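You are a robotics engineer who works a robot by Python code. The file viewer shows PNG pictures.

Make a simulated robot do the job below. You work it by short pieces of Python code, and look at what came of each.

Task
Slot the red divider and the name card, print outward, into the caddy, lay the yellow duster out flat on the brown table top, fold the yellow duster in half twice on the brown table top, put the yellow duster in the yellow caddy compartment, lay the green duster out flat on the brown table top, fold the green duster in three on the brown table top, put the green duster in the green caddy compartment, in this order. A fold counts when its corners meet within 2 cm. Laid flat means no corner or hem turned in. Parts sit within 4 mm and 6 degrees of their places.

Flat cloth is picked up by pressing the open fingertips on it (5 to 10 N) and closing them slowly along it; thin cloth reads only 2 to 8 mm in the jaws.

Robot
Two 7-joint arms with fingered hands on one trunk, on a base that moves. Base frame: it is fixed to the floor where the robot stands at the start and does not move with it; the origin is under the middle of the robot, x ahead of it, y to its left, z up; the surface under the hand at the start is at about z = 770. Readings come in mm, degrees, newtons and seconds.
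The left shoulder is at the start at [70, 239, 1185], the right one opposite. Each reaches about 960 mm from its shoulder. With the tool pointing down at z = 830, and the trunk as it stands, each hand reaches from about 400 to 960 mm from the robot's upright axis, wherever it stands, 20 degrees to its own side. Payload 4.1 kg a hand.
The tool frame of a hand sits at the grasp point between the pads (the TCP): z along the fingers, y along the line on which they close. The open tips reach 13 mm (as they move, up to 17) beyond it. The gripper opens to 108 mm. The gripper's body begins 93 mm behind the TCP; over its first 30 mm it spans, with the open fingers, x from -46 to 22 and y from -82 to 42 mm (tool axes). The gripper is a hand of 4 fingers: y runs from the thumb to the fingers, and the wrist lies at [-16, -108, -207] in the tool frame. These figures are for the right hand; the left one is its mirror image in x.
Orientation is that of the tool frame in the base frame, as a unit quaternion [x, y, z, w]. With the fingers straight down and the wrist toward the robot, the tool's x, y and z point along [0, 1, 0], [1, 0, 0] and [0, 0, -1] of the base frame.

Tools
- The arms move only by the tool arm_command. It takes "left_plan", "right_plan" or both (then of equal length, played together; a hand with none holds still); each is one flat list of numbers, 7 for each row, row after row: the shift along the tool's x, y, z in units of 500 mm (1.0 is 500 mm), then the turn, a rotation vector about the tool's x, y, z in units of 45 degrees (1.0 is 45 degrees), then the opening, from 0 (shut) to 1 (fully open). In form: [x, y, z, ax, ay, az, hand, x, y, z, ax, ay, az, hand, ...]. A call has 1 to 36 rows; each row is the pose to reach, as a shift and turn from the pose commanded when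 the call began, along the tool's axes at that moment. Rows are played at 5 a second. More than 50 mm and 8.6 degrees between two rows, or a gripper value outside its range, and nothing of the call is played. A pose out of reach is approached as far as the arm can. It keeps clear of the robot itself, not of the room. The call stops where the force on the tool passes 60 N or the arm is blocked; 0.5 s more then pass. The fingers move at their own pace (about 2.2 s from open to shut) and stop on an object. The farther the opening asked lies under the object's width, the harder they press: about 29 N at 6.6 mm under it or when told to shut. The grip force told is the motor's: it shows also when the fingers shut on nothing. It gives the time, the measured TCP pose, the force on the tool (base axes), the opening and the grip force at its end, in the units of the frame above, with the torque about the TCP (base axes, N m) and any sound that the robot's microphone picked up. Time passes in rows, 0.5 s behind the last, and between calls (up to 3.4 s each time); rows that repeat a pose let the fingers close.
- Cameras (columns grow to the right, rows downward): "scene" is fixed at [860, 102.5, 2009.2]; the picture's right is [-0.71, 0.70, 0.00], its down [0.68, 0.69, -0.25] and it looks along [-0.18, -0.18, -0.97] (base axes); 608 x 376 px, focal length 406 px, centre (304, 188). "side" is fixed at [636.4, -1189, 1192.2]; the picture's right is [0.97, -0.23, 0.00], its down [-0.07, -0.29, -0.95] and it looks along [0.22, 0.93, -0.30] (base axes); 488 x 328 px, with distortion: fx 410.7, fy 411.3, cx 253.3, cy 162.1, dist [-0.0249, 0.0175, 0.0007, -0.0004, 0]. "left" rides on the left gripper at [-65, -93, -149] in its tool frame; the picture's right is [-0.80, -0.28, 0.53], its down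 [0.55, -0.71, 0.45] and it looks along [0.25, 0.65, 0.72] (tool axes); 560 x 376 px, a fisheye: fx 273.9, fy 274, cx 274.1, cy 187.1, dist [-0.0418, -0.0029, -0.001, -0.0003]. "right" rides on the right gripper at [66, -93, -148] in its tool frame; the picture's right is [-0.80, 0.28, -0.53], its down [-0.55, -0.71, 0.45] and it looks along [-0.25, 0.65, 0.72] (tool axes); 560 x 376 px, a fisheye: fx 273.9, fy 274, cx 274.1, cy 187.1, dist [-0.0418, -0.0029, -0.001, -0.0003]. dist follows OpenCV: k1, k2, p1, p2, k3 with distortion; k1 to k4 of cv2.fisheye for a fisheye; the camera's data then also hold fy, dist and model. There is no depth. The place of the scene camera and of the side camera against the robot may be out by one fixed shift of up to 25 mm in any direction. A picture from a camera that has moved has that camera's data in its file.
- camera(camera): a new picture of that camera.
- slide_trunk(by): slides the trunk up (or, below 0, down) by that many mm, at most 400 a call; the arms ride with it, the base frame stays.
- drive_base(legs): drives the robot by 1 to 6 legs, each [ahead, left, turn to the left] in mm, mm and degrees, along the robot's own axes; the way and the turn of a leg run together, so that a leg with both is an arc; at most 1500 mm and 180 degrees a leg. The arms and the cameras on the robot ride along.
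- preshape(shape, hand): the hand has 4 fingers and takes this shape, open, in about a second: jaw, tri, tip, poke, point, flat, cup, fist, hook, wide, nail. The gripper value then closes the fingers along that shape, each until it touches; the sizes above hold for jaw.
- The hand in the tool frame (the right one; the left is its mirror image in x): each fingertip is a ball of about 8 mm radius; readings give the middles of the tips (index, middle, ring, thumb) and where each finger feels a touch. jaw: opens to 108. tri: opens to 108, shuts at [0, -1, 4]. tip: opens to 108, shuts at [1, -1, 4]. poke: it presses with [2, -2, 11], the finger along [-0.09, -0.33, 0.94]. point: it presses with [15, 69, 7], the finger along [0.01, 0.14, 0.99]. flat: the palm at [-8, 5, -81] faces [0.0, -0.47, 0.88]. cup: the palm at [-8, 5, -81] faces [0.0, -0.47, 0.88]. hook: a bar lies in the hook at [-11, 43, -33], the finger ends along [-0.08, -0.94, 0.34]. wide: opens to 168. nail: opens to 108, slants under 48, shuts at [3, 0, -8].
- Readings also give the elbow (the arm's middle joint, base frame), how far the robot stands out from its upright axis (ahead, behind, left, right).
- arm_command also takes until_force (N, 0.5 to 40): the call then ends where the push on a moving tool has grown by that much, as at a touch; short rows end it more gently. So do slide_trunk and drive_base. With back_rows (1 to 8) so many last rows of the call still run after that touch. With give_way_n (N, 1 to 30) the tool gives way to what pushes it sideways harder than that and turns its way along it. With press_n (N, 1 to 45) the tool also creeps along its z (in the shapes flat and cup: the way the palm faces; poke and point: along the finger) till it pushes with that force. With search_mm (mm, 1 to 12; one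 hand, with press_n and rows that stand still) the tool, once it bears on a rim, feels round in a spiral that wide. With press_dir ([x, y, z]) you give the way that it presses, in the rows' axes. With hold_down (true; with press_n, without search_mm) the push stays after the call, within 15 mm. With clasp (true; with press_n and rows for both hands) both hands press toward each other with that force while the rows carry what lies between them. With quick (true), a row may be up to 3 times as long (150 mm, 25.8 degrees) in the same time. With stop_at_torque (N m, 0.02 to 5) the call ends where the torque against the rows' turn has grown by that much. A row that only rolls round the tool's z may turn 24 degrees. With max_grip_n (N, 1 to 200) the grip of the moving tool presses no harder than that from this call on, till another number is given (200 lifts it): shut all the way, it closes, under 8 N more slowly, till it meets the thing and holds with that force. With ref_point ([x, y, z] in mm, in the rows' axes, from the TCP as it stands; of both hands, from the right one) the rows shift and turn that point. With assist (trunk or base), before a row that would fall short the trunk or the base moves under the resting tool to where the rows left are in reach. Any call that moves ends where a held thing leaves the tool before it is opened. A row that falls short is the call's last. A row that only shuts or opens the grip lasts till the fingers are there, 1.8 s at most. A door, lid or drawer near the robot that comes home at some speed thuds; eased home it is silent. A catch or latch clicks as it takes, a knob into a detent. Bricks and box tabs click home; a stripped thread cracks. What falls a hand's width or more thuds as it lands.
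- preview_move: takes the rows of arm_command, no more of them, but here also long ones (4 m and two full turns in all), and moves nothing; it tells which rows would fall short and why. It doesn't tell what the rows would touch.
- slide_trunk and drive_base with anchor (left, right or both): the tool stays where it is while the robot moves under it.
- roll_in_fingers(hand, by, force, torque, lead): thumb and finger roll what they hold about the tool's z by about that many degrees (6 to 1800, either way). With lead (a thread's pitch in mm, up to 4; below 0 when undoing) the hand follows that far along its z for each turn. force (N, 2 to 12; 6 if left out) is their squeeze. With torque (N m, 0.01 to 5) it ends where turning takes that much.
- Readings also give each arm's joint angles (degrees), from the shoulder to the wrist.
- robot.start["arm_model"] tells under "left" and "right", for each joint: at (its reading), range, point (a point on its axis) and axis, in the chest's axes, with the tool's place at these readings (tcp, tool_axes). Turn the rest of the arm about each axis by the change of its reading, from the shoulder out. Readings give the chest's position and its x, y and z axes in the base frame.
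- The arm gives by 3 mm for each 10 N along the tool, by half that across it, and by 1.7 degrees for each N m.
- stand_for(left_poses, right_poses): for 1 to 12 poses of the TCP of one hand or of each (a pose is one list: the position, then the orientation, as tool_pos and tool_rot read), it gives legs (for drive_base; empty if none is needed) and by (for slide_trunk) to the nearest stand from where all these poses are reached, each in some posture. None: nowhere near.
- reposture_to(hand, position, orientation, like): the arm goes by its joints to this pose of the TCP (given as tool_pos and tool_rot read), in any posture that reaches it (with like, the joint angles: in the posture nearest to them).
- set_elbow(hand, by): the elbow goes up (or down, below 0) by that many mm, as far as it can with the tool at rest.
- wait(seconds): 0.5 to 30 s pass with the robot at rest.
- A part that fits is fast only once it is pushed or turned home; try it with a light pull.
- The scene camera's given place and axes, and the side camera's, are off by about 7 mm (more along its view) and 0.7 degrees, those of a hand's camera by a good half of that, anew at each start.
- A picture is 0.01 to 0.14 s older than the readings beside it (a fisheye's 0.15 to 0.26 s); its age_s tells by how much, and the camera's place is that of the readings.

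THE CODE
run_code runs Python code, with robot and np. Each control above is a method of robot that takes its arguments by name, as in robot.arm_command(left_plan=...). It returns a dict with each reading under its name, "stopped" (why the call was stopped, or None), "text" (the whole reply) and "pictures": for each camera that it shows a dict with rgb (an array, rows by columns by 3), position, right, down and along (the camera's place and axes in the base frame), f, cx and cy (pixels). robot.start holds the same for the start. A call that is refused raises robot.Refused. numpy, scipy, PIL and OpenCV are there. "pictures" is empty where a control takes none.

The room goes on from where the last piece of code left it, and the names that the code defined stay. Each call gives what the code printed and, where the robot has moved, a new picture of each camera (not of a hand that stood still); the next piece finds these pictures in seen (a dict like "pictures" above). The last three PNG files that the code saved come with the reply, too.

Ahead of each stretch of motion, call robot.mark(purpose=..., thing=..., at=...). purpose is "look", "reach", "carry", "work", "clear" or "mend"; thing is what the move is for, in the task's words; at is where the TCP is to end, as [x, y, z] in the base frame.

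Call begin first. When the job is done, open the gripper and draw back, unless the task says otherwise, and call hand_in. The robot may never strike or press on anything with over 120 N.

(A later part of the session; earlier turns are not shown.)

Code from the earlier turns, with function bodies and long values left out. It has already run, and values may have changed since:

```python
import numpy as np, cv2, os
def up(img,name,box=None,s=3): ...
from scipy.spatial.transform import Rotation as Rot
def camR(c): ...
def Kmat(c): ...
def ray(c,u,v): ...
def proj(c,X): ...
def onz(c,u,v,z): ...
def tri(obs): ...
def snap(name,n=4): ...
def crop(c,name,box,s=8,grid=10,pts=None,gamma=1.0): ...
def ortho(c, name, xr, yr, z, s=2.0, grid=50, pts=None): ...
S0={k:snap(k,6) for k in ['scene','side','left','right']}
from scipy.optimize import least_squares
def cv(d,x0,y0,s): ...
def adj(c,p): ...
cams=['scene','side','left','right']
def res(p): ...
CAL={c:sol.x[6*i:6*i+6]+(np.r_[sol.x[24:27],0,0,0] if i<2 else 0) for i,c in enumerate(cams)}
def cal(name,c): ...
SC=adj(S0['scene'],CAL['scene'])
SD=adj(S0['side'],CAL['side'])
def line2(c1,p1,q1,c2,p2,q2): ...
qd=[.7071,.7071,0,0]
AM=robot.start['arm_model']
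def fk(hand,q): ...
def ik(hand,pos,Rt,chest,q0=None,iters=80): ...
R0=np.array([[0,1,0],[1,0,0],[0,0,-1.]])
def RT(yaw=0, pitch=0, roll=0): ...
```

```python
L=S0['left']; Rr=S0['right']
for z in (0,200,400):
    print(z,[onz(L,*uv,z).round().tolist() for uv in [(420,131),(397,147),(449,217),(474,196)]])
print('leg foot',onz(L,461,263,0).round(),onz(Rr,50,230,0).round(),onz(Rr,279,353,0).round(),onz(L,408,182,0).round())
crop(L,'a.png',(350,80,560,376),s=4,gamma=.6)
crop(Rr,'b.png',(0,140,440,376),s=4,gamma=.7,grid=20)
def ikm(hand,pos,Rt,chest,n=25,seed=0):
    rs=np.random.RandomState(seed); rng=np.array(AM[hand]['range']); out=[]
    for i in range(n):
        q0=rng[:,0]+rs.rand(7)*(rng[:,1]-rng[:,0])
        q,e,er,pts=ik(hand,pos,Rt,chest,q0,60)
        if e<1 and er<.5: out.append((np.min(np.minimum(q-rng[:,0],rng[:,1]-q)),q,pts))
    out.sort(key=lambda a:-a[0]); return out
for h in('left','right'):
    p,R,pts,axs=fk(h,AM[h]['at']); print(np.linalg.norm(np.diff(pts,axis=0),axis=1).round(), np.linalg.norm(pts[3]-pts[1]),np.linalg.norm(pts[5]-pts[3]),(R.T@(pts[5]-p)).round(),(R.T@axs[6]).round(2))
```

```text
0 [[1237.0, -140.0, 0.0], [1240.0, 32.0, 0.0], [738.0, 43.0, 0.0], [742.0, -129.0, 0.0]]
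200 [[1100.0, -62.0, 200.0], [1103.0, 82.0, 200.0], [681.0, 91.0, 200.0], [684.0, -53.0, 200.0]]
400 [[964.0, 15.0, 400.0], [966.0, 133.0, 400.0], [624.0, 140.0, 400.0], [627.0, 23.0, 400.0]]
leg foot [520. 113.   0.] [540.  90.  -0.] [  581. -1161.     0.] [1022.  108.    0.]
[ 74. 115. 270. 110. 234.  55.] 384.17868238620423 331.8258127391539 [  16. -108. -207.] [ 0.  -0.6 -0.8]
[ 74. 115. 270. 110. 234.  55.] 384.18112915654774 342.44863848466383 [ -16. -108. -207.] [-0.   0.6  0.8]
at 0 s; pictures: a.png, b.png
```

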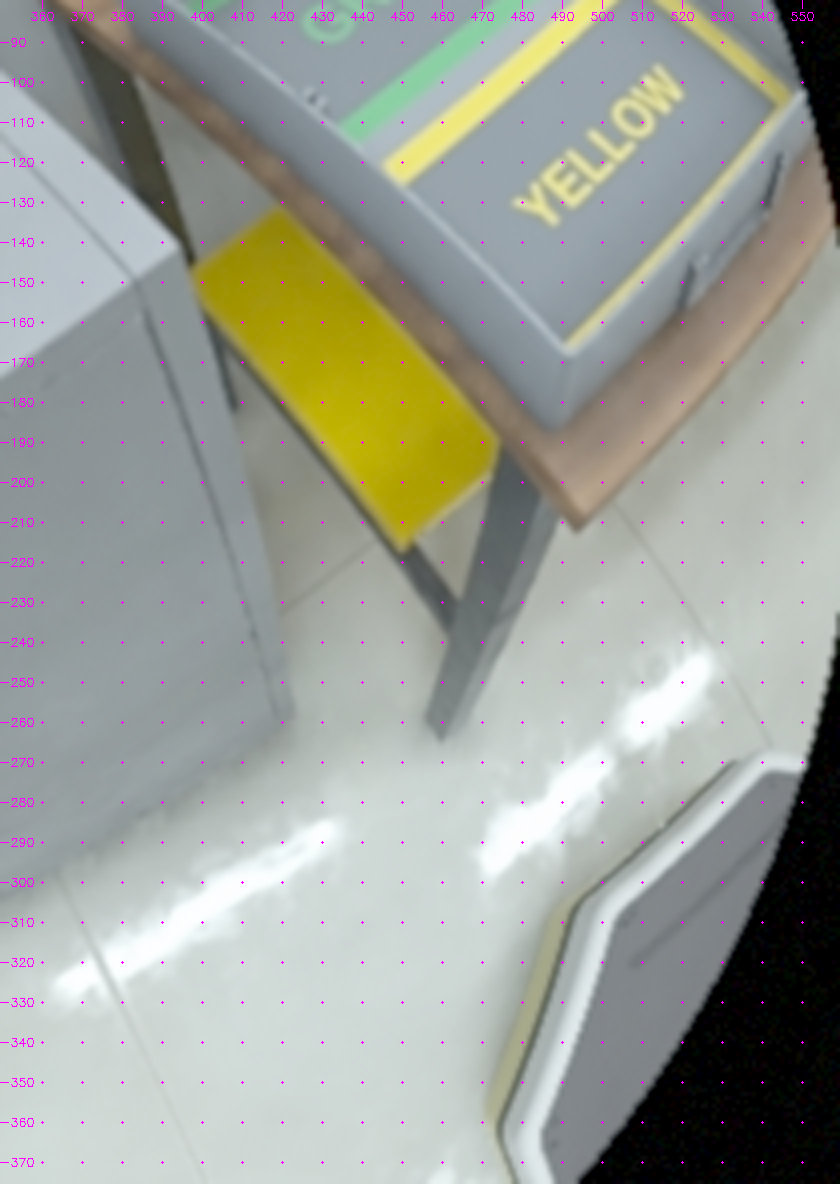

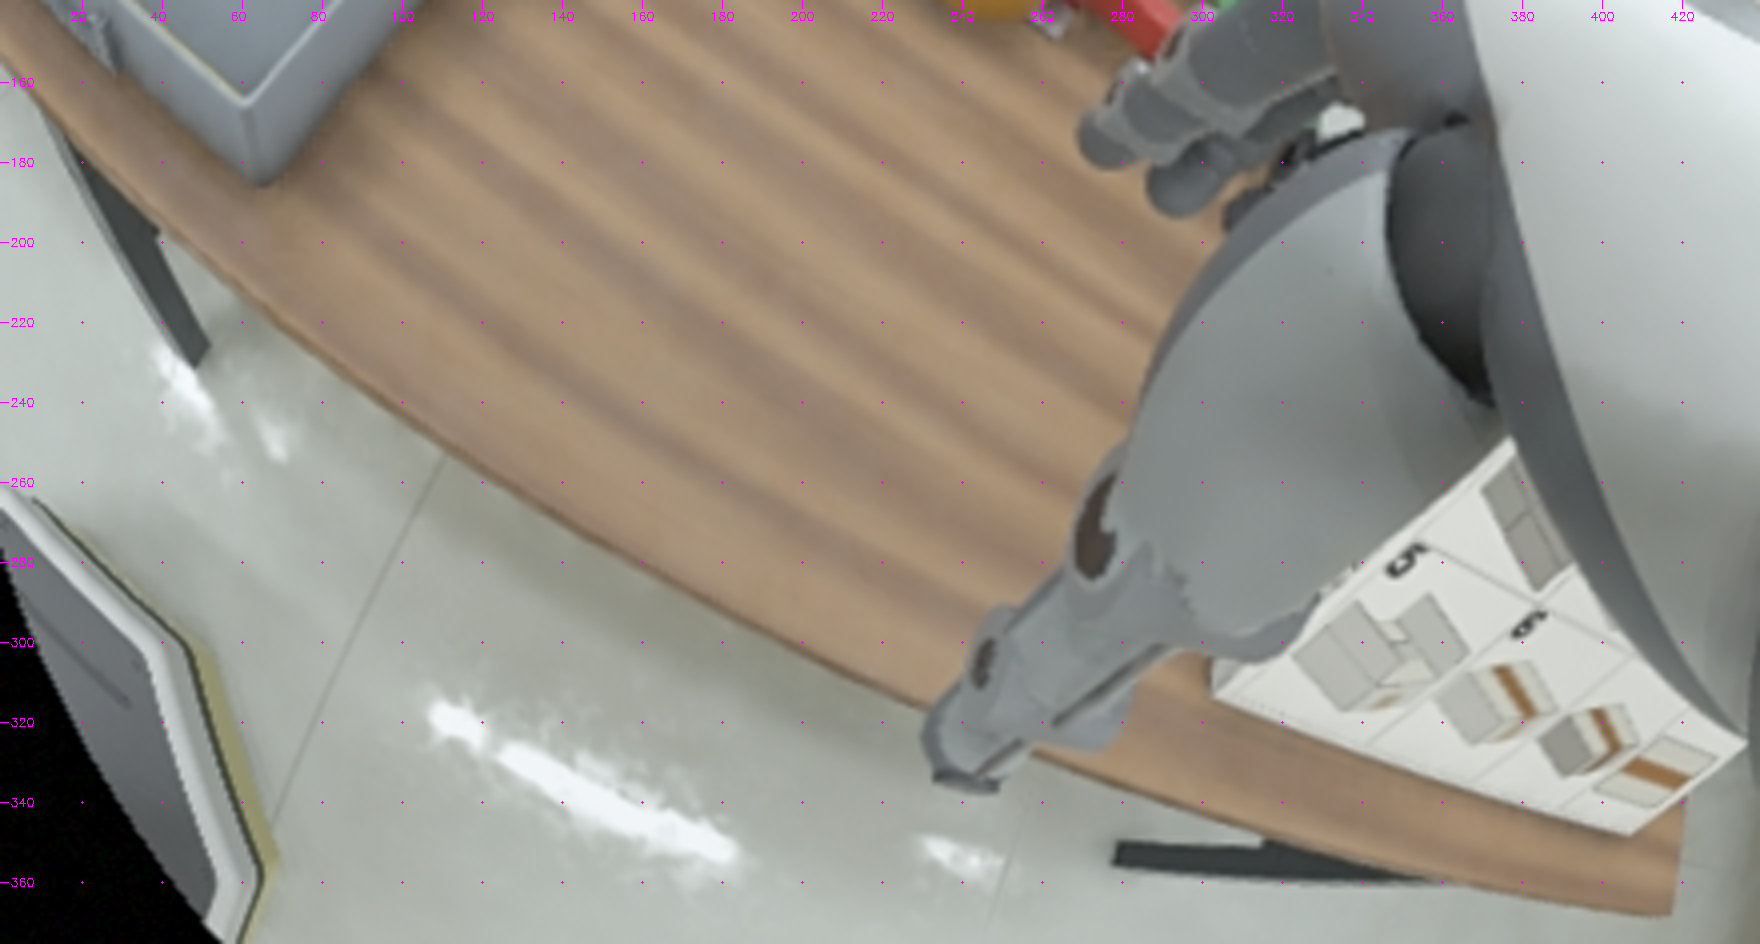

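```python
for ch in [(220,-400,1265),(220,-340,1265),(200,-300,1265),(250,-400,1285)]:
    print(ch)
    for h,p,R in [('left',(1002,-6,872),RT(2)),('left',(1002,-6,910),RT(2)),('left',(700,-15,950),RT(2)),('left',(512,-20,860),RT(2)),('left',(512,-20,920),RT(2))]:
        q,e,er,pts=ik(h,p,R,np.array(ch,float),iters=150)
        print('  ',h,p,q.round(),round(e,1),round(er,1),'elbow',pts[3].round())
for s in ikm('left',(1002,-6,872),RT(2),np.array((220,-400,1265.)))[:14]: print(round(s[0]),s[1].round(),s[2][3].round())
print()
for s in ikm('right',(600,-570,785),RT(0),np.array((150,-420,1265.)))[:14]: print(round(s[0]),s[1].round(),s[2][3].round())
```

```text
(220, -400, 1265)
   left (1002, -6, 872) [  65.   55.  -84.   52.  -92.   31. -163.] 0.0 0.0 elbow [ 598.   77. 1214.]
   left (1002, -6, 910) [  68.   58.  -84.   55.  -93.   34. -161.] 0.0 0.0 elbow [ 595.   86. 1238.]
   left (700, -15, 950) [  31.   93.  -47.  123. -129.   49. -120.] 0.0 0.0 elbow [ 376.  213. 1292.]
   left (512, -20, 860) [ -39.   71.    5.  139. -149.   50. -133.] 0.0 0.0 elbow [ 156.  191. 1176.]
   left (512, -20, 920) [ -45.   74.   19.  142. -139.   54. -134.] 13.7 1.7 elbow [ 153.  197. 1212.]
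(220, -340, 1265)
   left (1002, -6, 872) [  71.   52.  -93.   56.  -99.   31. -148.] 0.0 0.0 elbow [ 620.  113. 1235.]
   left (1002, -6, 910) [  74.   55.  -92.   60.  -99.   34. -147.] 0.0 0.0 elbow [ 616.  123. 1257.]
   left (700, -15, 950) [  39.   86.  -52.  129. -134.   60. -112.] 0.0 0.0 elbow [ 420.  263. 1265.]
   left (512, -20, 860) [ -29.   64.   -4.  142. -156.   64. -131.] 30.4 3.8 elbow [ 174.  234. 1113.]
   left (512, -20, 920) [ -30.   74.    5.  142. -147.   68. -123.] 80.3 10.5 elbow [ 200.  262. 1174.]
(200, -300, 1265)
   left (1002, -6, 872) [  73.   47.  -93.   52.  -99.   32. -146.] 0.0 0.0 elbow [ 620.  121. 1229.]
   left (1002, -6, 910) [  75.   50.  -92.   56.  -99.   35. -146.] 0.0 0.0 elbow [ 617.  131. 1253.]
   left (700, -15, 950) [  52.   80.  -64.  128. -135.   64. -106.] 0.0 0.0 elbow [ 453.  282. 1264.]
   left (512, -20, 860) [ -14.   65.  -19.  142. -161.   74. -121.] 46.2 6.0 elbow [ 228.  280. 1094.]
   left (512, -20, 920) [  -7.   75.  -16.  142. -151.   79. -112.] 96.0 13.2 elbow [ 268.  307. 1158.]
(250, -400, 1285)
   left (1002, -6, 872) [  66.   58.  -91.   59.  -96.   27. -154.] 0.0 0.0 elbow [ 619.   91. 1245.]
   left (1002, -6, 910) [  69.   61.  -90.   62.  -97.   30. -153.] 0.0 0.0 elbow [ 613.  100. 1268.]
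   left (700, -15, 950) [  17.   92.  -36.  127. -133.   50. -119.] 0.0 0.0 elbow [ 382.  218. 1294.]
   left (512, -20, 860) [ -45.   65.    7.  138. -152.   47. -139.] 0.0 0.0 elbow [ 142.  168. 1181.]
   left (512, -20, 920) [ -50.   67.   19.  142. -142.   51. -140.] 17.7 2.1 elbow [ 136.  174. 1213.]
68 [ 49.  52. -58.  73.  47. -47.  43.] [ 564.   83. 1135.]
48 [ 38.  26.  -7.  68.  23. -67.  10.] [ 560.  -30. 1019.]
40 [ 40.  17.   8.  66.  13. -70.  -0.] [ 572.  -78. 1011.]
39 [ 41.  16.  10.  66.  11. -70.  -2.] [ 574.  -87. 1011.]
38 [ 41.  15.  11.  65.  10. -71.  -3.] [ 575.  -90. 1011.]
38 [ 41.  15.  12.  65.  10. -71.  -3.] [ 576.  -93. 1011.]
34 [ 43.  11.  19.  64.   5. -71.  -8.] [ 584. -114. 1014.]
33 [ 44.  10.  23.  64.   2. -71. -10.] [ 588. -125. 1017.]
21 [ 78.  -2. 119.  72. 141.  55. 102.] [ 667. -236. 1162.]
20 [ 64.  -3.  72.  58. -29. -64. -38.] [ 644. -216. 1100.]
20 [ 77.  -3. 117.  72. 142.  56. 103.] [ 665. -236. 1156.]
20 [ 66.  -3.  77.  57. -32. -62. -40.] [ 649. -220. 1111.]
20 [ 75.  -3. 115.  72. 143.  57. 105.] [ 662. -236. 1149.]
19 [ 73.  -4. 110.  72. 145.  59. 108.] [ 657. -234. 1135.]

23 [ -9.   2. -28. 121. -17. -78.  23.] [ 182. -660.  883.]
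23 [ -9.   4. -29. 121. -17. -78.  25.] [ 185. -671.  883.]
23 [ -9.   4. -30. 121. -16. -78.  26.] [ 186. -673.  883.]
23 [ -9.   5. -30. 121. -16. -78.  26.] [ 186. -674.  883.]
23 [ -8.   6. -30. 121. -16. -78.  27.] [ 188. -681.  883.]
23 [ -8.   6. -31. 121. -16. -79.  28.] [ 190. -686.  883.]
23 [ -7.   8. -32. 121. -15. -79.  30.] [ 194. -698.  884.]
23 [ -7.   9. -33. 121. -15. -79.  32.] [ 196. -705.  884.]
20 [ 10.  36. -58. 124.  -7. -81.  68.] [ 303. -863.  950.]
2 [  60.   49.  -95.  122. -162.   76.  -76.] [ 530. -875. 1160.]
at 0 s; pictures: none, as the robot has not moved
```

```python
from scipy.interpolate import PchipInterpolator
from scipy.spatial.transform import Slerp
LAST=dict(robot.start)
def upd(r):
    global LAST
    for k,v in r.items():
        if k not in('pictures',): LAST[k]=v
    return r
def pose(h):
    return np.array(LAST[h+'_tool_pos'],float), Rot.from_quat(LAST[h+'_tool_rot']).as_matrix()
def ypr(R):
    e=Rot.from_matrix(R0.T@R0).as_euler('xyz') # dummy
    M=R@R0.T  # = Rz(yaw) Ry(-pitch) Rx(roll)
    y,p,r=Rot.from_matrix(M).as_euler('ZYX',degrees=True)
    return np.array([y,-p,r])
def show(r=None,hands=('left','right')):
    r=r or LAST
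    print('t',r.get('t'),'stopped',r.get('stopped'))
    for h in hands:
        p,R=pose(h)
        print(' ',h,p.round(1),'ypr',ypr(R).round(1),'F',LAST[h+'_contact_force'],'M',LAST[h+'_moment'],'w',LAST[h+'_width'],'g',LAST[h+'_grip_force'],'q',np.round(LAST[h+'_joint angles']).astype(int).tolist(),'elb',np.round(LAST[h+'_elbow']).astype(int).tolist())
    known=('t:','left_','right_','trunk travel','robot x','stands out','chest ')
    for l in r.get('text','').split('\n'):
        if l and not l.startswith(known): print('  >',l)
GRIP={'left':1.,'right':1.}
def curve(h,wps,start=None):
    # wps: list of (pos,R or None,grip or None); returns function of s and the knots
    p0,Rs=start or pose(h)
    ps=[p0]; Rl=[Rs]; g=[GRIP[h]]
    for w in wps:
        ps.append(np.array(w[0],float) if w[0] is not None else ps[-1]); Rl.append(w[1] if len(w)>1 and w[1] is not None else Rl[-1]); g.append(w[2] if len(w)>2 and w[2] is not None else g[-1])
    d=[max(np.linalg.norm(ps[i+1]-ps[i]),np.degrees(np.linalg.norm(Rot.from_matrix(Rl[i].T@Rl[i+1]).as_rotvec()))*5.5,1e-3) for i in range(len(ps)-1)]
    return np.array(ps),Rl,np.array(g),np.array(d)
def sample(plans,step=40,ease=True,sync=True,nmin=1):
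    C={h:curve(h,w) for h,w in plans.items()}
    same=len({len(c[3]) for c in C.values()})==1 and sync
    if same:
        d=np.max([c[3] for c in C.values()],0); K={h:np.r_[0,np.cumsum(d)] for h in C}
    else: K={h:np.r_[0,np.cumsum(c[3])] for h,c in C.items()}
    Ltot=max(k[-1] for k in K.values())
    n=max(nmin,int(np.ceil(Ltot/step))+(1 if ease and Ltot>step else 0))
    while True:
        v=np.ones(n)
        if ease and n>=3: v[0]=.5; v[-1]=.4
        if ease and n>=6: v[1]=.9; v[-2]=.8
        s=np.cumsum(v)/v.sum(); out={}; ok=True
        for h,(ps,Rl,g,d) in C.items():
            k=K[h]/K[h][-1]; ss=np.clip(s,0,1)
            Pp=PchipInterpolator(k,ps)(ss); Rr_=Slerp(k,Rot.from_matrix(np.array(Rl)))(ss); G=np.interp(ss,k,g)
            out[h]=(Pp,Rr_.as_matrix(),G)
            dp=np.linalg.norm(np.diff(np.vstack([ps[0],Pp]),axis=0),axis=1).max()
            RR=Rot.from_matrix(np.concatenate([[Rl[0]],Rr_.as_matrix()])); da=np.degrees((RR[:-1].inv()*RR[1:]).magnitude()).max()
            if dp>48.5 or da>8.3: ok=False
        if ok: return out
        n+=1
def rows(h,Pp,Rm,G):
    p0,Rs=pose(h); out=[]
    for p,R,g in zip(Pp,Rm,G):
        out+=list(Rs.T@(p-p0)/500)+list(Rot.from_matrix(Rs.T@R).as_rotvec()/np.radians(45))+[float(np.clip(g,0,1))]
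    return [float(x) for x in out]
def play(S,hold=0,preview=False,quiet=False,**kw):
    args={}
    for h,(Pp,Rm,G) in S.items():
        if hold: Pp=np.concatenate([Pp,[Pp[-1]]*hold]); Rm=np.concatenate([Rm,[Rm[-1]]*hold]); G=np.r_[G,[G[-1]]*hold]
        args[h+'_plan']=rows(h,Pp,Rm,G)
    if preview:
        r=robot.preview_move(**args); print('preview:',len(Pp),'rows;',r['text']); return r
    r=upd(robot.arm_command(**args,**kw))
    for h in S: GRIP[h]=float(S[h][2][-1])
    if not quiet: show(r,tuple(S))
    return r
def go(left=None,right=None,step=40,ease=True,sync=True,nmin=1,**kw):
    plans={h:w for h,w in(('left',left),('right',right)) if w is not None}
    return play(sample(plans,step,ease,sync,nmin),**kw)
print(ypr(RT(10,20,5)))
for p in [(1002,-6,872),(700,-15,950),(512,-20,860),(512,-20,930)]:
    q,e,er,pts=ik('left',p,RT(2),np.array((220,-400,1315.)),iters=150); print(p,q.round(),round(e,1),round(er,1),pts[3].round())
robot.mark(purpose='reach',thing='red divider',at=[694,21,1228])
show(upd(robot.slide_trunk(by=120)))
show(upd(robot.drive_base(legs=[[225,-396,0]])))
print(LAST['robot x, y, heading'],LAST['chest position'])
```

```text
[10. 20.  5.]
(1002, -6, 872) [  60.   51.  -82.   45.  -91.   28. -168.] 0.0 0.0 [ 601.   61. 1226.]
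(700, -15, 950) [  26.   88.  -47.  121. -136.   48. -119.] 0.0 0.0 [ 382.  212. 1303.]
(512, -20, 860) [ -36.   65.   -2.  133. -155.   47. -136.] 0.0 0.0 [ 150.  176. 1187.]
(512, -20, 930) [ -41.   73.    9.  141. -146.   51. -132.] 0.0 0.0 [ 158.  195. 1241.]
t 2.0 stopped None
  left [ 471.3  416.5 1225.6] ypr [ 0. -0.  0.] F [-0.1, -0.3, 0.7] M [0.01, 0.0, 0.0] w 107.8 g 0.0 q [0, 96, 22, 117, -93, 74, -150] elb [102, 619, 1357]
  right [ 486.7 -442.1 1195.7] ypr [ 0.2 -0.2  0. ] F [0.2, -0.4, 0.5] M [0.01, -0.03, 0.0] w 107.6 g 0.0 q [-2, 146, -29, 134, 49, -5, 88] elb [106, -462, 1615]
t 5.3 stopped None
  left [ 698.   16. 1228.] ypr [ 0.2 -0.1  0.1] F [0.0, -0.1, 0.2] M [0.02, 0.0, -0.01] w 107.8 g 0.0 q [0, 96, 22, 117, -93, 74, -150] elb [324, 221, 1356]
  right [ 716.  -842.2 1197.4] ypr [ 0.2 -0.2  0. ] F [-0.4, -0.1, -0.2] M [0.05, 0.0, -0.03] w 107.6 g 0.0 q [-2, 147, -29, 134, 49, -5, 88] elb [334, -860, 1617]
[225.3, -396.6, 0.2] [230.7, -400.1, 1305.5]
at 5 s; pictures: scene, right, left, side
```

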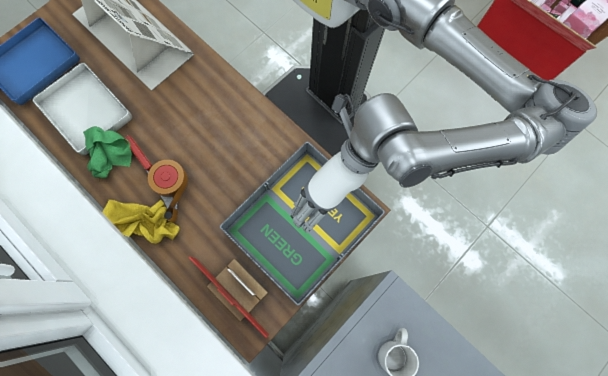

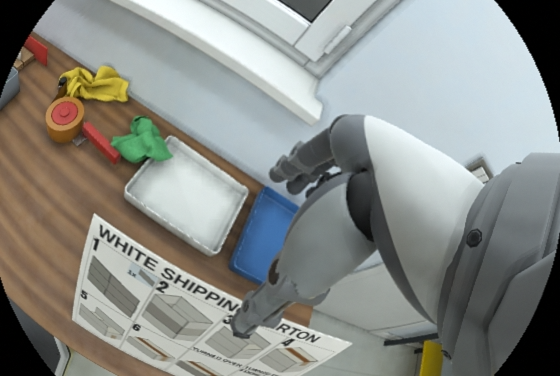

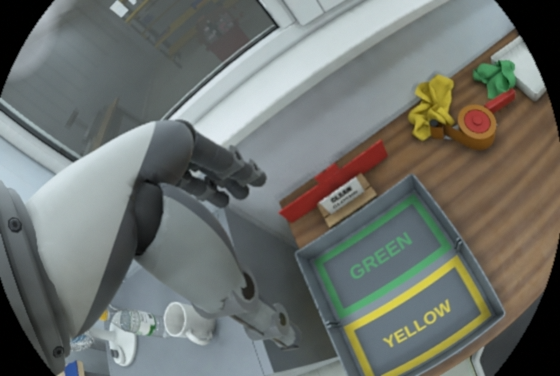

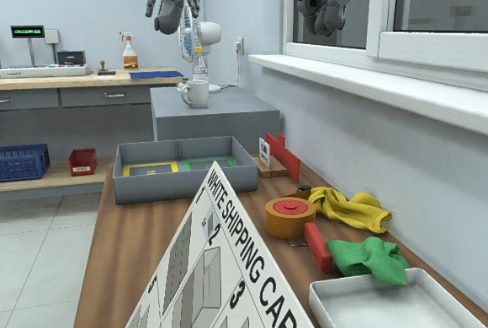

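```python
VIEWS={}
def rec(tag,names,n=4):
    for k in names:
        c=snap(k,n); c['name']=k
        c['tool']={h:pose(h) for h in('left','right')}; c['tips']={h:np.array(LAST[h+'_fingertips']) for h in('left','right')}
        VIEWS[tag+'_'+k]=c
for k in S0:
    c=S0[k]; c['name']=k
    c['tool']={h:(np.array(robot.start[h+'_tool_pos']),Rot.from_quat(robot.start[h+'_tool_rot']).as_matrix()) for h in('left','right')}
    c['tips']={h:np.array(robot.start[h+'_fingertips']) for h in('left','right')}
    VIEWS['0_'+k]=c
rec('1',['scene','side','left','right'])
robot.mark(purpose='reach',thing='red divider',at=[870,-8,975])
show(upd(robot.preshape(shape='tri',hand='left')),('left',)); print(LAST['left_fingertips'])
go(left=[((780,0,1070),RT(1.9),.7),((870,-8,975),RT(1.9),.4)],preview=True)
go(left=[((780,0,1070),RT(1.9),.7),((870,-8,975),RT(1.9),.4)]); print(LAST['left_fingertips'])
rec('2',['scene','side','left'])
up(VIEWS['2_left']['rgb'],'a.png',s=3)
```

```text
t 6.2 stopped None
  left [ 697.1   17.8 1228.2] ypr [ 0.2 -0.1  0.1] F [-0.3, -0.7, -0.7] M [0.0, 0.04, 0.03] w 105.3 g 0.1 q [0, 96, 22, 117, -93, 74, -150] elb [324, 220, 1354]
[[-10.3, 61.4, 4.2], [9.5, 61.2, 4.5], [26.7, -8.5, -54.2], [6.7, -60.9, 2.0]]
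preview: 9 rows; every row is in reach
left fingertips at the last pose, as now bent (base frame): [[931.0, -17.0, 972.0], [930.0, 3.0, 972.0], [861.0, 18.0, 1030.0], [808.0, -4.0, 974.0]]
t 8.6 stopped None
  left [870.   -8.6 977.1] ypr [ 1.8  0.1 -0.1] F [-0.7, 0.4, -0.1] M [-0.01, -0.02, 0.03] w 41.0 g 0.2 q [31, 65, -27, 94, -126, 62, -151] elb [465, 167, 1183]
  > left joints allow a turn about the tool's z of: [10.0, -330.0]
[[-8.3, 26.1, 4.5], [9.6, 27.3, 4.6], [27.4, -7.9, -60.7], [2.0, -26.3, 2.2]]
at 9 s; pictures: scene, left, side, a.png
```

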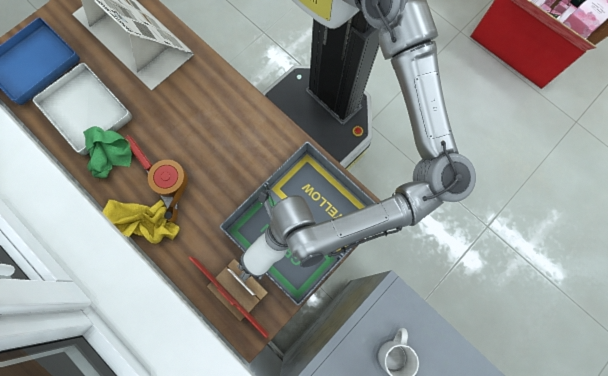

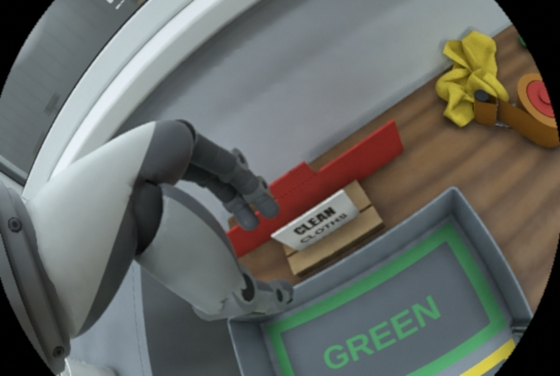

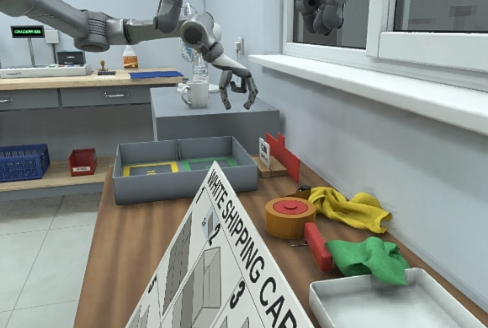

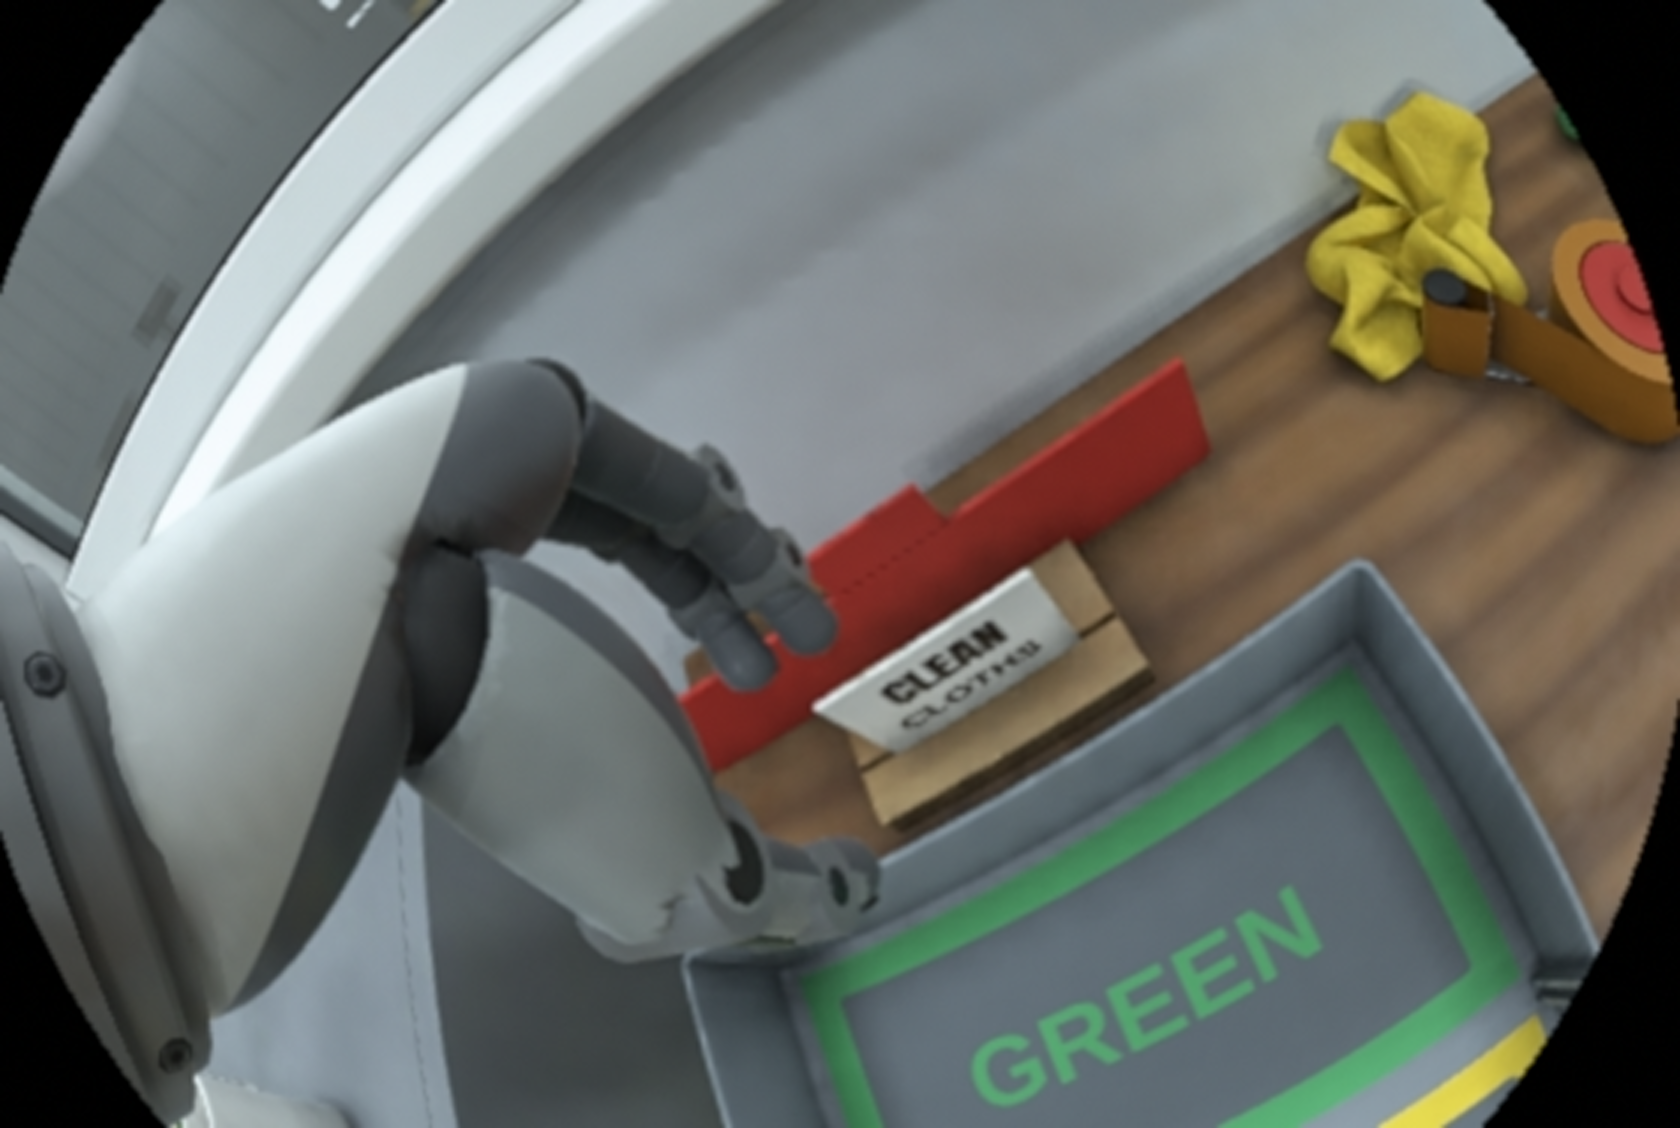

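```python
from scipy.ndimage import map_coordinates
def feat(c,kind):
    im=c['rgb'].astype(float); R_,G_,B_=im[...,0],im[...,1],im[...,2]
    return {'y':(R_+G_)/2-B_,'g':G_-(R_+B_)/2,'r':R_-1.6*G_,'w':(R_+G_+B_)/3}[kind]
def adjcam(c,p,extra=None):
    # p: correction in the camera's own axes (mm, deg)
    c2=dict(c); Rc=camR(c); Rn=Rc@Rot.from_rotvec(np.radians(p[3:6])).as_matrix(); pos=c['position']+Rc@p[:3]
    if extra is not None:
        pos=pos+extra[:3]; Rn=Rot.from_rotvec(np.radians(extra[3:6])).as_matrix()@Rn
    c2['position']=pos; c2['right'],c2['down'],c2['along']=Rn.T
    return c2
CP={}
for k in cams:
    Rc=camR(S0[k]); CP[k]=np.r_[Rc.T@CAL[k][:3],Rc.T@CAL[k][3:]]
def fr(x,y,yaw):
    Rz=Rot.from_euler('z',yaw,degrees=True).as_matrix()
    return lambda P_: np.asarray(P_,float)@Rz.T+np.array([x,y,0])
M0=dict(cx=701.5,cy=-16,cyaw=1.8,zf=777.5,a0=10,a1=173,hw=145,bw=19,
        dx=1001.6,dy=-6.7,dyaw=1.9,dl=153.5,dz0=784.5,dz1=854.5,dtw=29.5,dz2=884,dt=2)
def edges(M,cpos):
    E=[]; T=fr(M['cx'],M['cy'],M['cyaw'])
    for kind,sg in(('y',-1),('g',1)):
        for ins,pol in((0,1),(M['bw'],-1)):
            x0,x1=sg*(M['a0']+ins),sg*(M['a1']-ins); h=M['hw']-ins; z=M['zf']
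            c4=[(x0,-h,z),(x1,-h,z),(x1,h,z),(x0,h,z)]; cen=T([(x0+x1)/2,0,z])
            for i in range(4): E.append((kind,T(c4[i]),T(c4[(i+1)%4]),cen,pol))
    T=fr(M['dx'],M['dy'],M['dyaw']); t=M['dt']; L=M['dl']; w=M['dtw']
    cen=T([0,0,820])
    for a,b in [((t,-L,M['dz1']),(t,-w-3,M['dz1'])),((t,L,M['dz1']),(t,w+3,M['dz1'])),((t,-w,M['dz2']),(t,w,M['dz2'])),
                ((-t,-L,M['dz0']),(-t,-90,M['dz0'])),((-t,L,M['dz0']),(-t,90,M['dz0']))]:
        E.append(('r',T(a),T(b),T([0,(a[1]+b[1])/2,820]),1))
    for s in(-1,1):
        see=(cpos[1]-M['dy'])*s>L; tt=t if see else -t
        E.append(('r',T((tt,s*L,M['dz0'])),T((tt,s*L,M['dz1'])),cen,1))
        see=(cpos[1]-M['dy'])*s>w; tt=t if see else -t
        E.append(('r',T((tt,s*w,M['dz1']+4)),T((tt,s*w,M['dz2'])),T([0,0,870]),1))
    return E
def find_edges(c,E,rad=2.5,thr=9,spacing=3):
    obs=[]; F={}
    for i,(kind,A,B,cen,pol) in enumerate(E):
        if kind not in F: F[kind]=feat(c,kind)
        uv=proj(c,np.array([A,B])); n=int(np.linalg.norm(uv[1]-uv[0])/spacing)
        if n<2 or n>400: continue
        for s in np.linspace(0,1,n+2)[1:-1]:
            X=A+(B-A)*s; d=(B-A)/np.linalg.norm(B-A)
            inw=cen-X; inw-=d*(inw@d); inw/=np.linalg.norm(inw)
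            p,p2,p3=proj(c,np.array([X,X+d,X+inw]))
            H,W=F[kind].shape
            if not(4<p[0]<W-4 and 4<p[1]<H-4): continue
            tg=(p2-p)/np.linalg.norm(p2-p); nm=np.array([-tg[1],tg[0]])
            if nm@(p3-p)<0: nm=-nm
            ts=np.arange(-rad-1,rad+1.01,.25); Q=p+ts[:,None]*nm
            v=np.mean([map_coordinates(F[kind],[(Q+o*tg)[:,1],(Q+o*tg)[:,0]],order=1) for o in(-1,0,1)],0)
            if map_coordinates(feat_sum(c),[Q[:,1],Q[:,0]],order=0).min()<25: continue
            g=pol*(v[4:]-v[:-4]); tt=ts[2:-2]; j=np.argmax(g)
            if g[j]<thr or j<2 or j>len(g)-3: continue
            w_=np.clip(g-g[j]*.5,0,None)*(np.abs(tt-tt[j])<1.6); t0=(w_*tt).sum()/w_.sum()
            obs.append((i,s,p+t0*nm,nm))
    return obs
_fs={}
def feat_sum(c):
    k=id(c['rgb'])
    if k not in _fs: _fs[k]=c['rgb'].astype(float).sum(2)
    return _fs[k]
use=['0_scene','0_side','0_left','0_right','1_left','1_right','2_left']
keys=list(M0); 
def unpack(p):
    M=dict(zip(keys,p[:len(keys)])); o=len(keys)
    C={k:p[o+6*i:o+6*i+6] for i,k in enumerate(cams)}; o+=24
    sh=p[o:o+3]; o+=3
    X={v:p[o+6*i:o+6*i+6] for i,v in enumerate(hv)}
    return M,C,sh,X
hv=[v for v in use if v.split('_')[1] in('left','right')]
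p=np.r_[[M0[k] for k in keys],np.concatenate([CP[k] for k in cams]),[0,22,0],np.zeros(6*len(hv))]
PTOBS=[]
def resid(p):
    M,C,sh,X=unpack(p); r=[]
    for k in cams:
        if k in('scene','side'):
            d=C[k][:3]-camR(S0[k]).T@sh; r+=list(d/np.array([3.5,3.5,6]))+list(C[k][3:]/.45)
        else: r+=list(C[k][:3]/2.5)+list(C[k][3:]/.25)
    r+=list(sh/12); r.append((M['dt']-2)/.7)
    for v in hv: r+=list(X[v][:3]/.6)+list(X[v][3:]/.07)
    r=[np.array(r)]
    for v in use:
        c=adjcam(VIEWS[v],C[VIEWS[v]['name']],X.get(v)); E=edges(M,VIEWS[v]['position']); o=OBS[v]
        if not o: continue
        XX=np.array([E[i][1]+(E[i][2]-E[i][1])*s for i,s,_,_ in o])
        r.append(((proj(c,XX)-np.array([a[2] for a in o]))*np.array([a[3] for a in o])).sum(1)/.5)
    for v,Xw,uv,sg in PTOBS:
        c=adjcam(VIEWS[v],C[VIEWS[v]['name']],X.get(v)); r.append((proj(c,Xw)-uv)/sg)
    return np.concatenate(r)
for it,rad in enumerate([3,2.5,1.5]):
    M,C,sh,X=unpack(p)
    OBS={v:find_edges(adjcam(VIEWS[v],C[VIEWS[v]['name']],X.get(v)),edges(M,VIEWS[v]['position']),rad) for v in use}
    sol=least_squares(resid,p,loss='cauchy',max_nfev=15); p=sol.x
    print({v:len(o) for v,o in OBS.items()},np.median(np.abs(sol.fun)))
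M,C,sh,X=unpack(p); print({k:round(v,2) for k,v in M.items()}); print({k:v.round(2) for k,v in C.items()},sh.round(1)); print({k:v.round(2) for k,v in X.items()})
def tipsw(c,h): p_,R_=c['tool'][h]; return c['tips'][h]@R_.T+p_
def CC(v): return adjcam(VIEWS[v],C[VIEWS[v]['name']],X.get(v))
crop(VIEWS['2_side'],'a.png',(205,60,275,120),s=14,pts=proj(CC('2_side'),tipsw(VIEWS['2_side'],'left')))
crop(VIEWS['2_left'],'b.png',(210,140,420,320),s=6,pts=np.vstack([proj(CC('2_left'),tipsw(VIEWS['2_left'],'left')),[o[2] for o in OBS['2_left']]]))
crop(VIEWS['1_scene'],'c.png',(280,180,350,240),s=14,pts=proj(CC('1_scene'),tipsw(VIEWS['1_scene'],'left')))
```

```text
{'0_scene': 402, '0_side': 120, '0_left': 295, '0_right': 279, '1_left': 524, '1_right': 14, '2_left': 404} 0.1473514475641317
{'0_scene': 404, '0_side': 119, '0_left': 298, '0_right': 278, '1_left': 528, '1_right': 14, '2_left': 405} 0.1439068740840091
{'0_scene': 405, '0_side': 121, '0_left': 297, '0_right': 277, '1_left': 528, '1_right': 14, '2_left': 404} 0.1408611665914168
{'cx': np.float64(697.16), 'cy': np.float64(-14.19), 'cyaw': np.float64(1.64), 'zf': np.float64(780.57), 'a0': np.float64(10.1), 'a1': np.float64(172.18), 'hw': np.float64(145.38), 'bw': np.float64(17.8), 'dx': np.float64(998.12), 'dy': np.float64(-5.44), 'dyaw': np.float64(1.57), 'dl': np.float64(153.76), 'dz0': np.float64(785.31), 'dz1': np.float64(852.9), 'dtw': np.float64(28.82), 'dz2': np.float64(882.59), 'dt': np.float64(3.12)}
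{'scene': array([17.21, 11.93, -8.17, -0.  ,  1.07, -0.11]), 'side': array([-4.19, -9.34, 17.71, -0.59,  0.05,  0.22]), 'left': array([ 0.56,  1.35,  0.93, -0.23, -0.02,  0.07]), 'right': array([ 1.950e+00, -4.100e-01, -1.215e+01, -3.600e-01, -1.500e-01,
       -1.000e-02])} [-1.1 20.5  3.7]
{'0_left': array([ 0.17, -0.07,  0.57, -0.01,  0.01, -0.07]), '0_right': array([-0.  , -0.03,  0.05,  0.  ,  0.02,  0.  ]), '1_left': array([-0.42,  0.71, -1.83,  0.02,  0.01,  0.05]), '1_right': array([ 0.02, -0.01,  0.02,  0.  , -0.  , -0.  ]), '2_left': array([ 0.12, -0.24, -0.23,  0.  , -0.01,  0.  ])}
at 9 s; pictures: a.png, b.png, c.png
```

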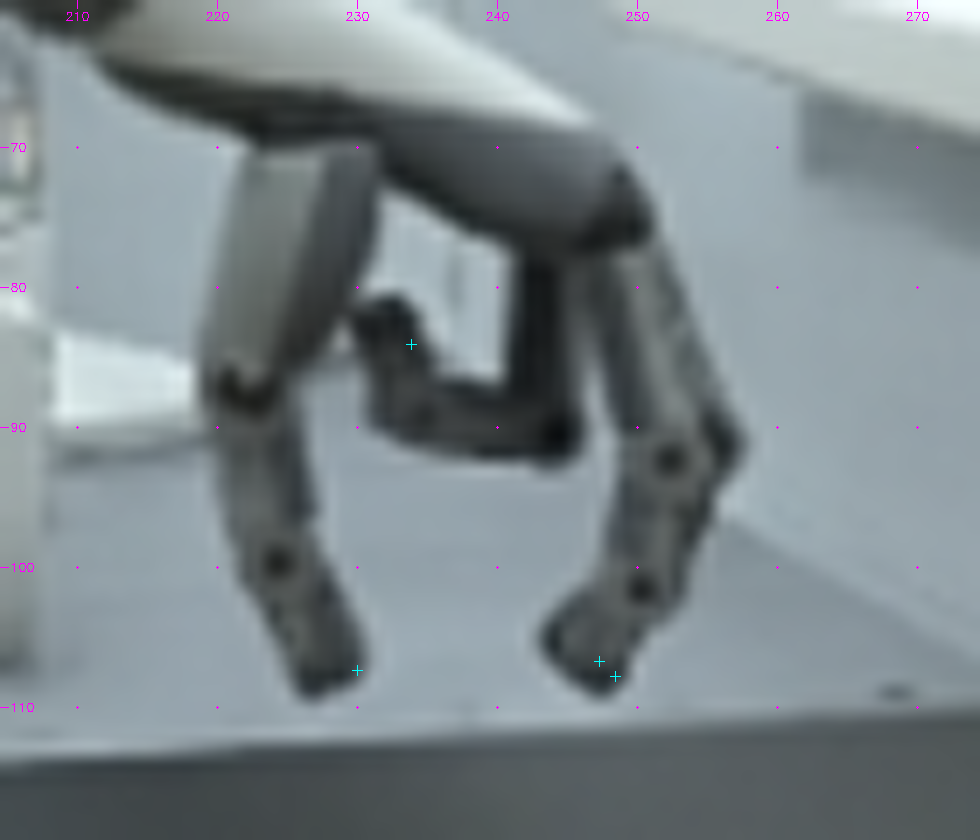

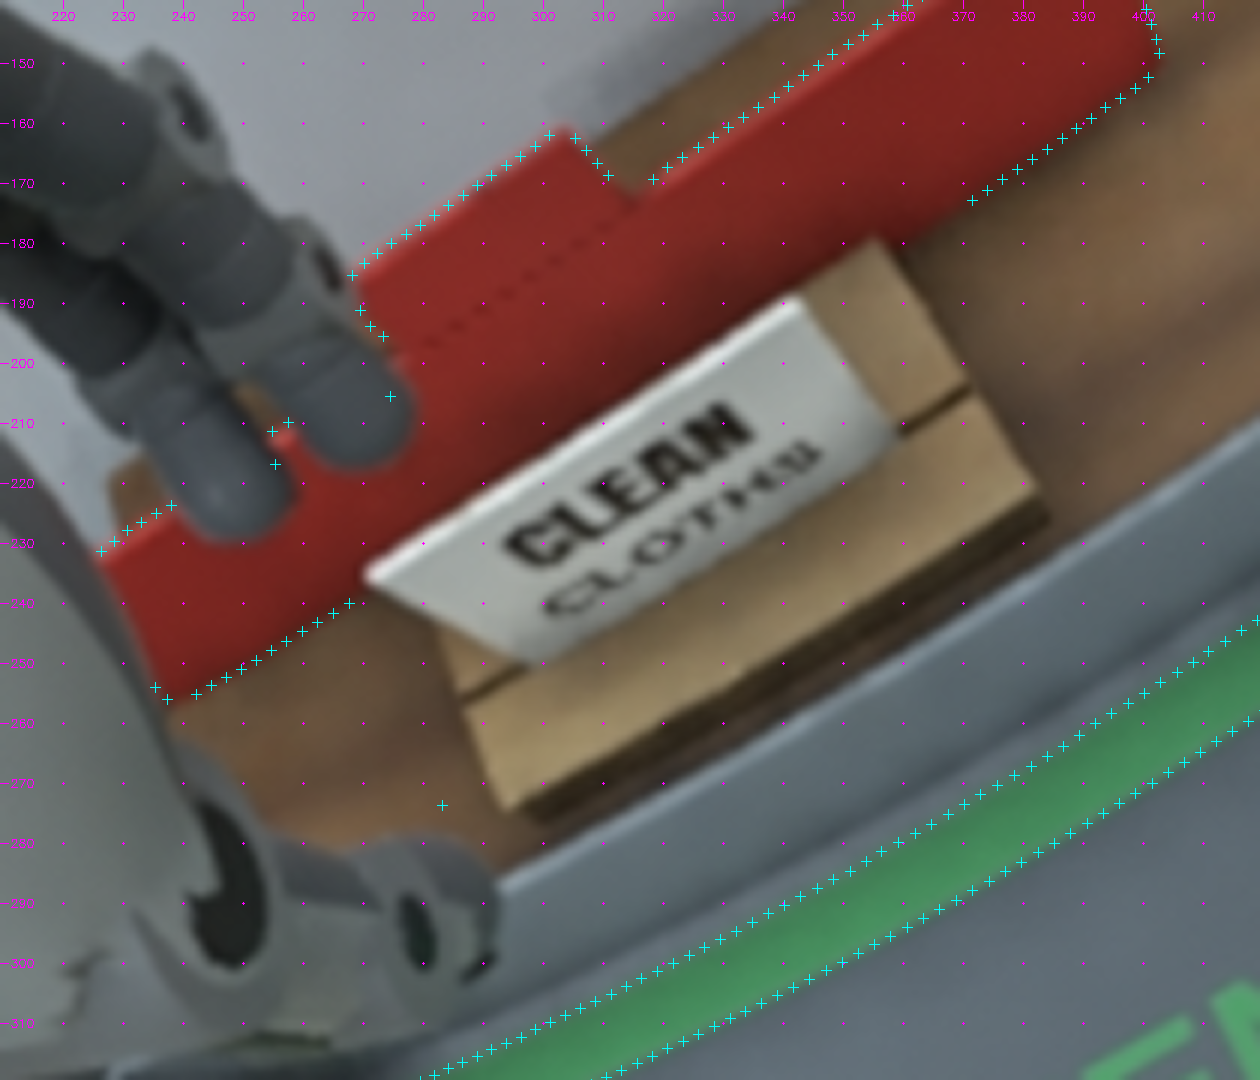

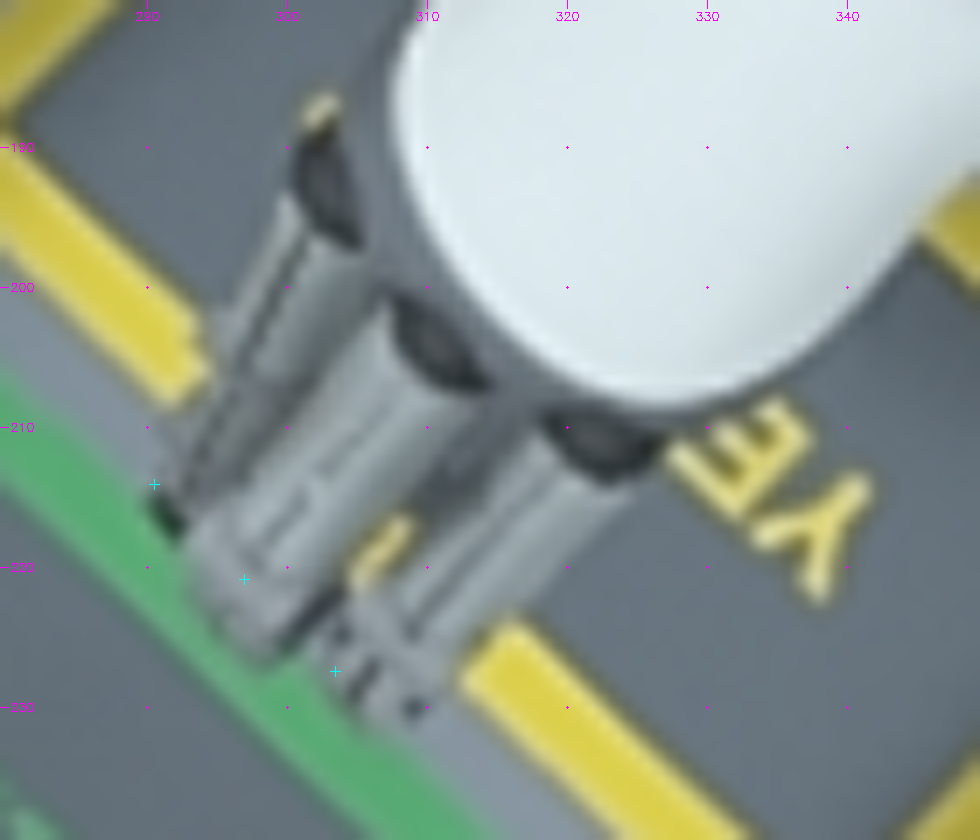

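```python
crop(VIEWS['1_left'],'a.png',(190,140,310,360),s=5,pts=proj(VIEWS['1_left'],tipsw(VIEWS['1_left'],'left')),gamma=.7)
crop(VIEWS['1_right'],'b.png',(220,140,340,360),s=5,pts=proj(VIEWS['1_right'],tipsw(VIEWS['1_right'],'right')),gamma=.7)
crop(VIEWS['0_side'],'c.png',(0,20,140,120),s=10,pts=np.vstack([proj(CC('0_side'),tipsw(VIEWS['0_side'],h)) for h in('left','right')]),gamma=.7)
```

```text
at 9 s; pictures: a.png, b.png, c.png
```

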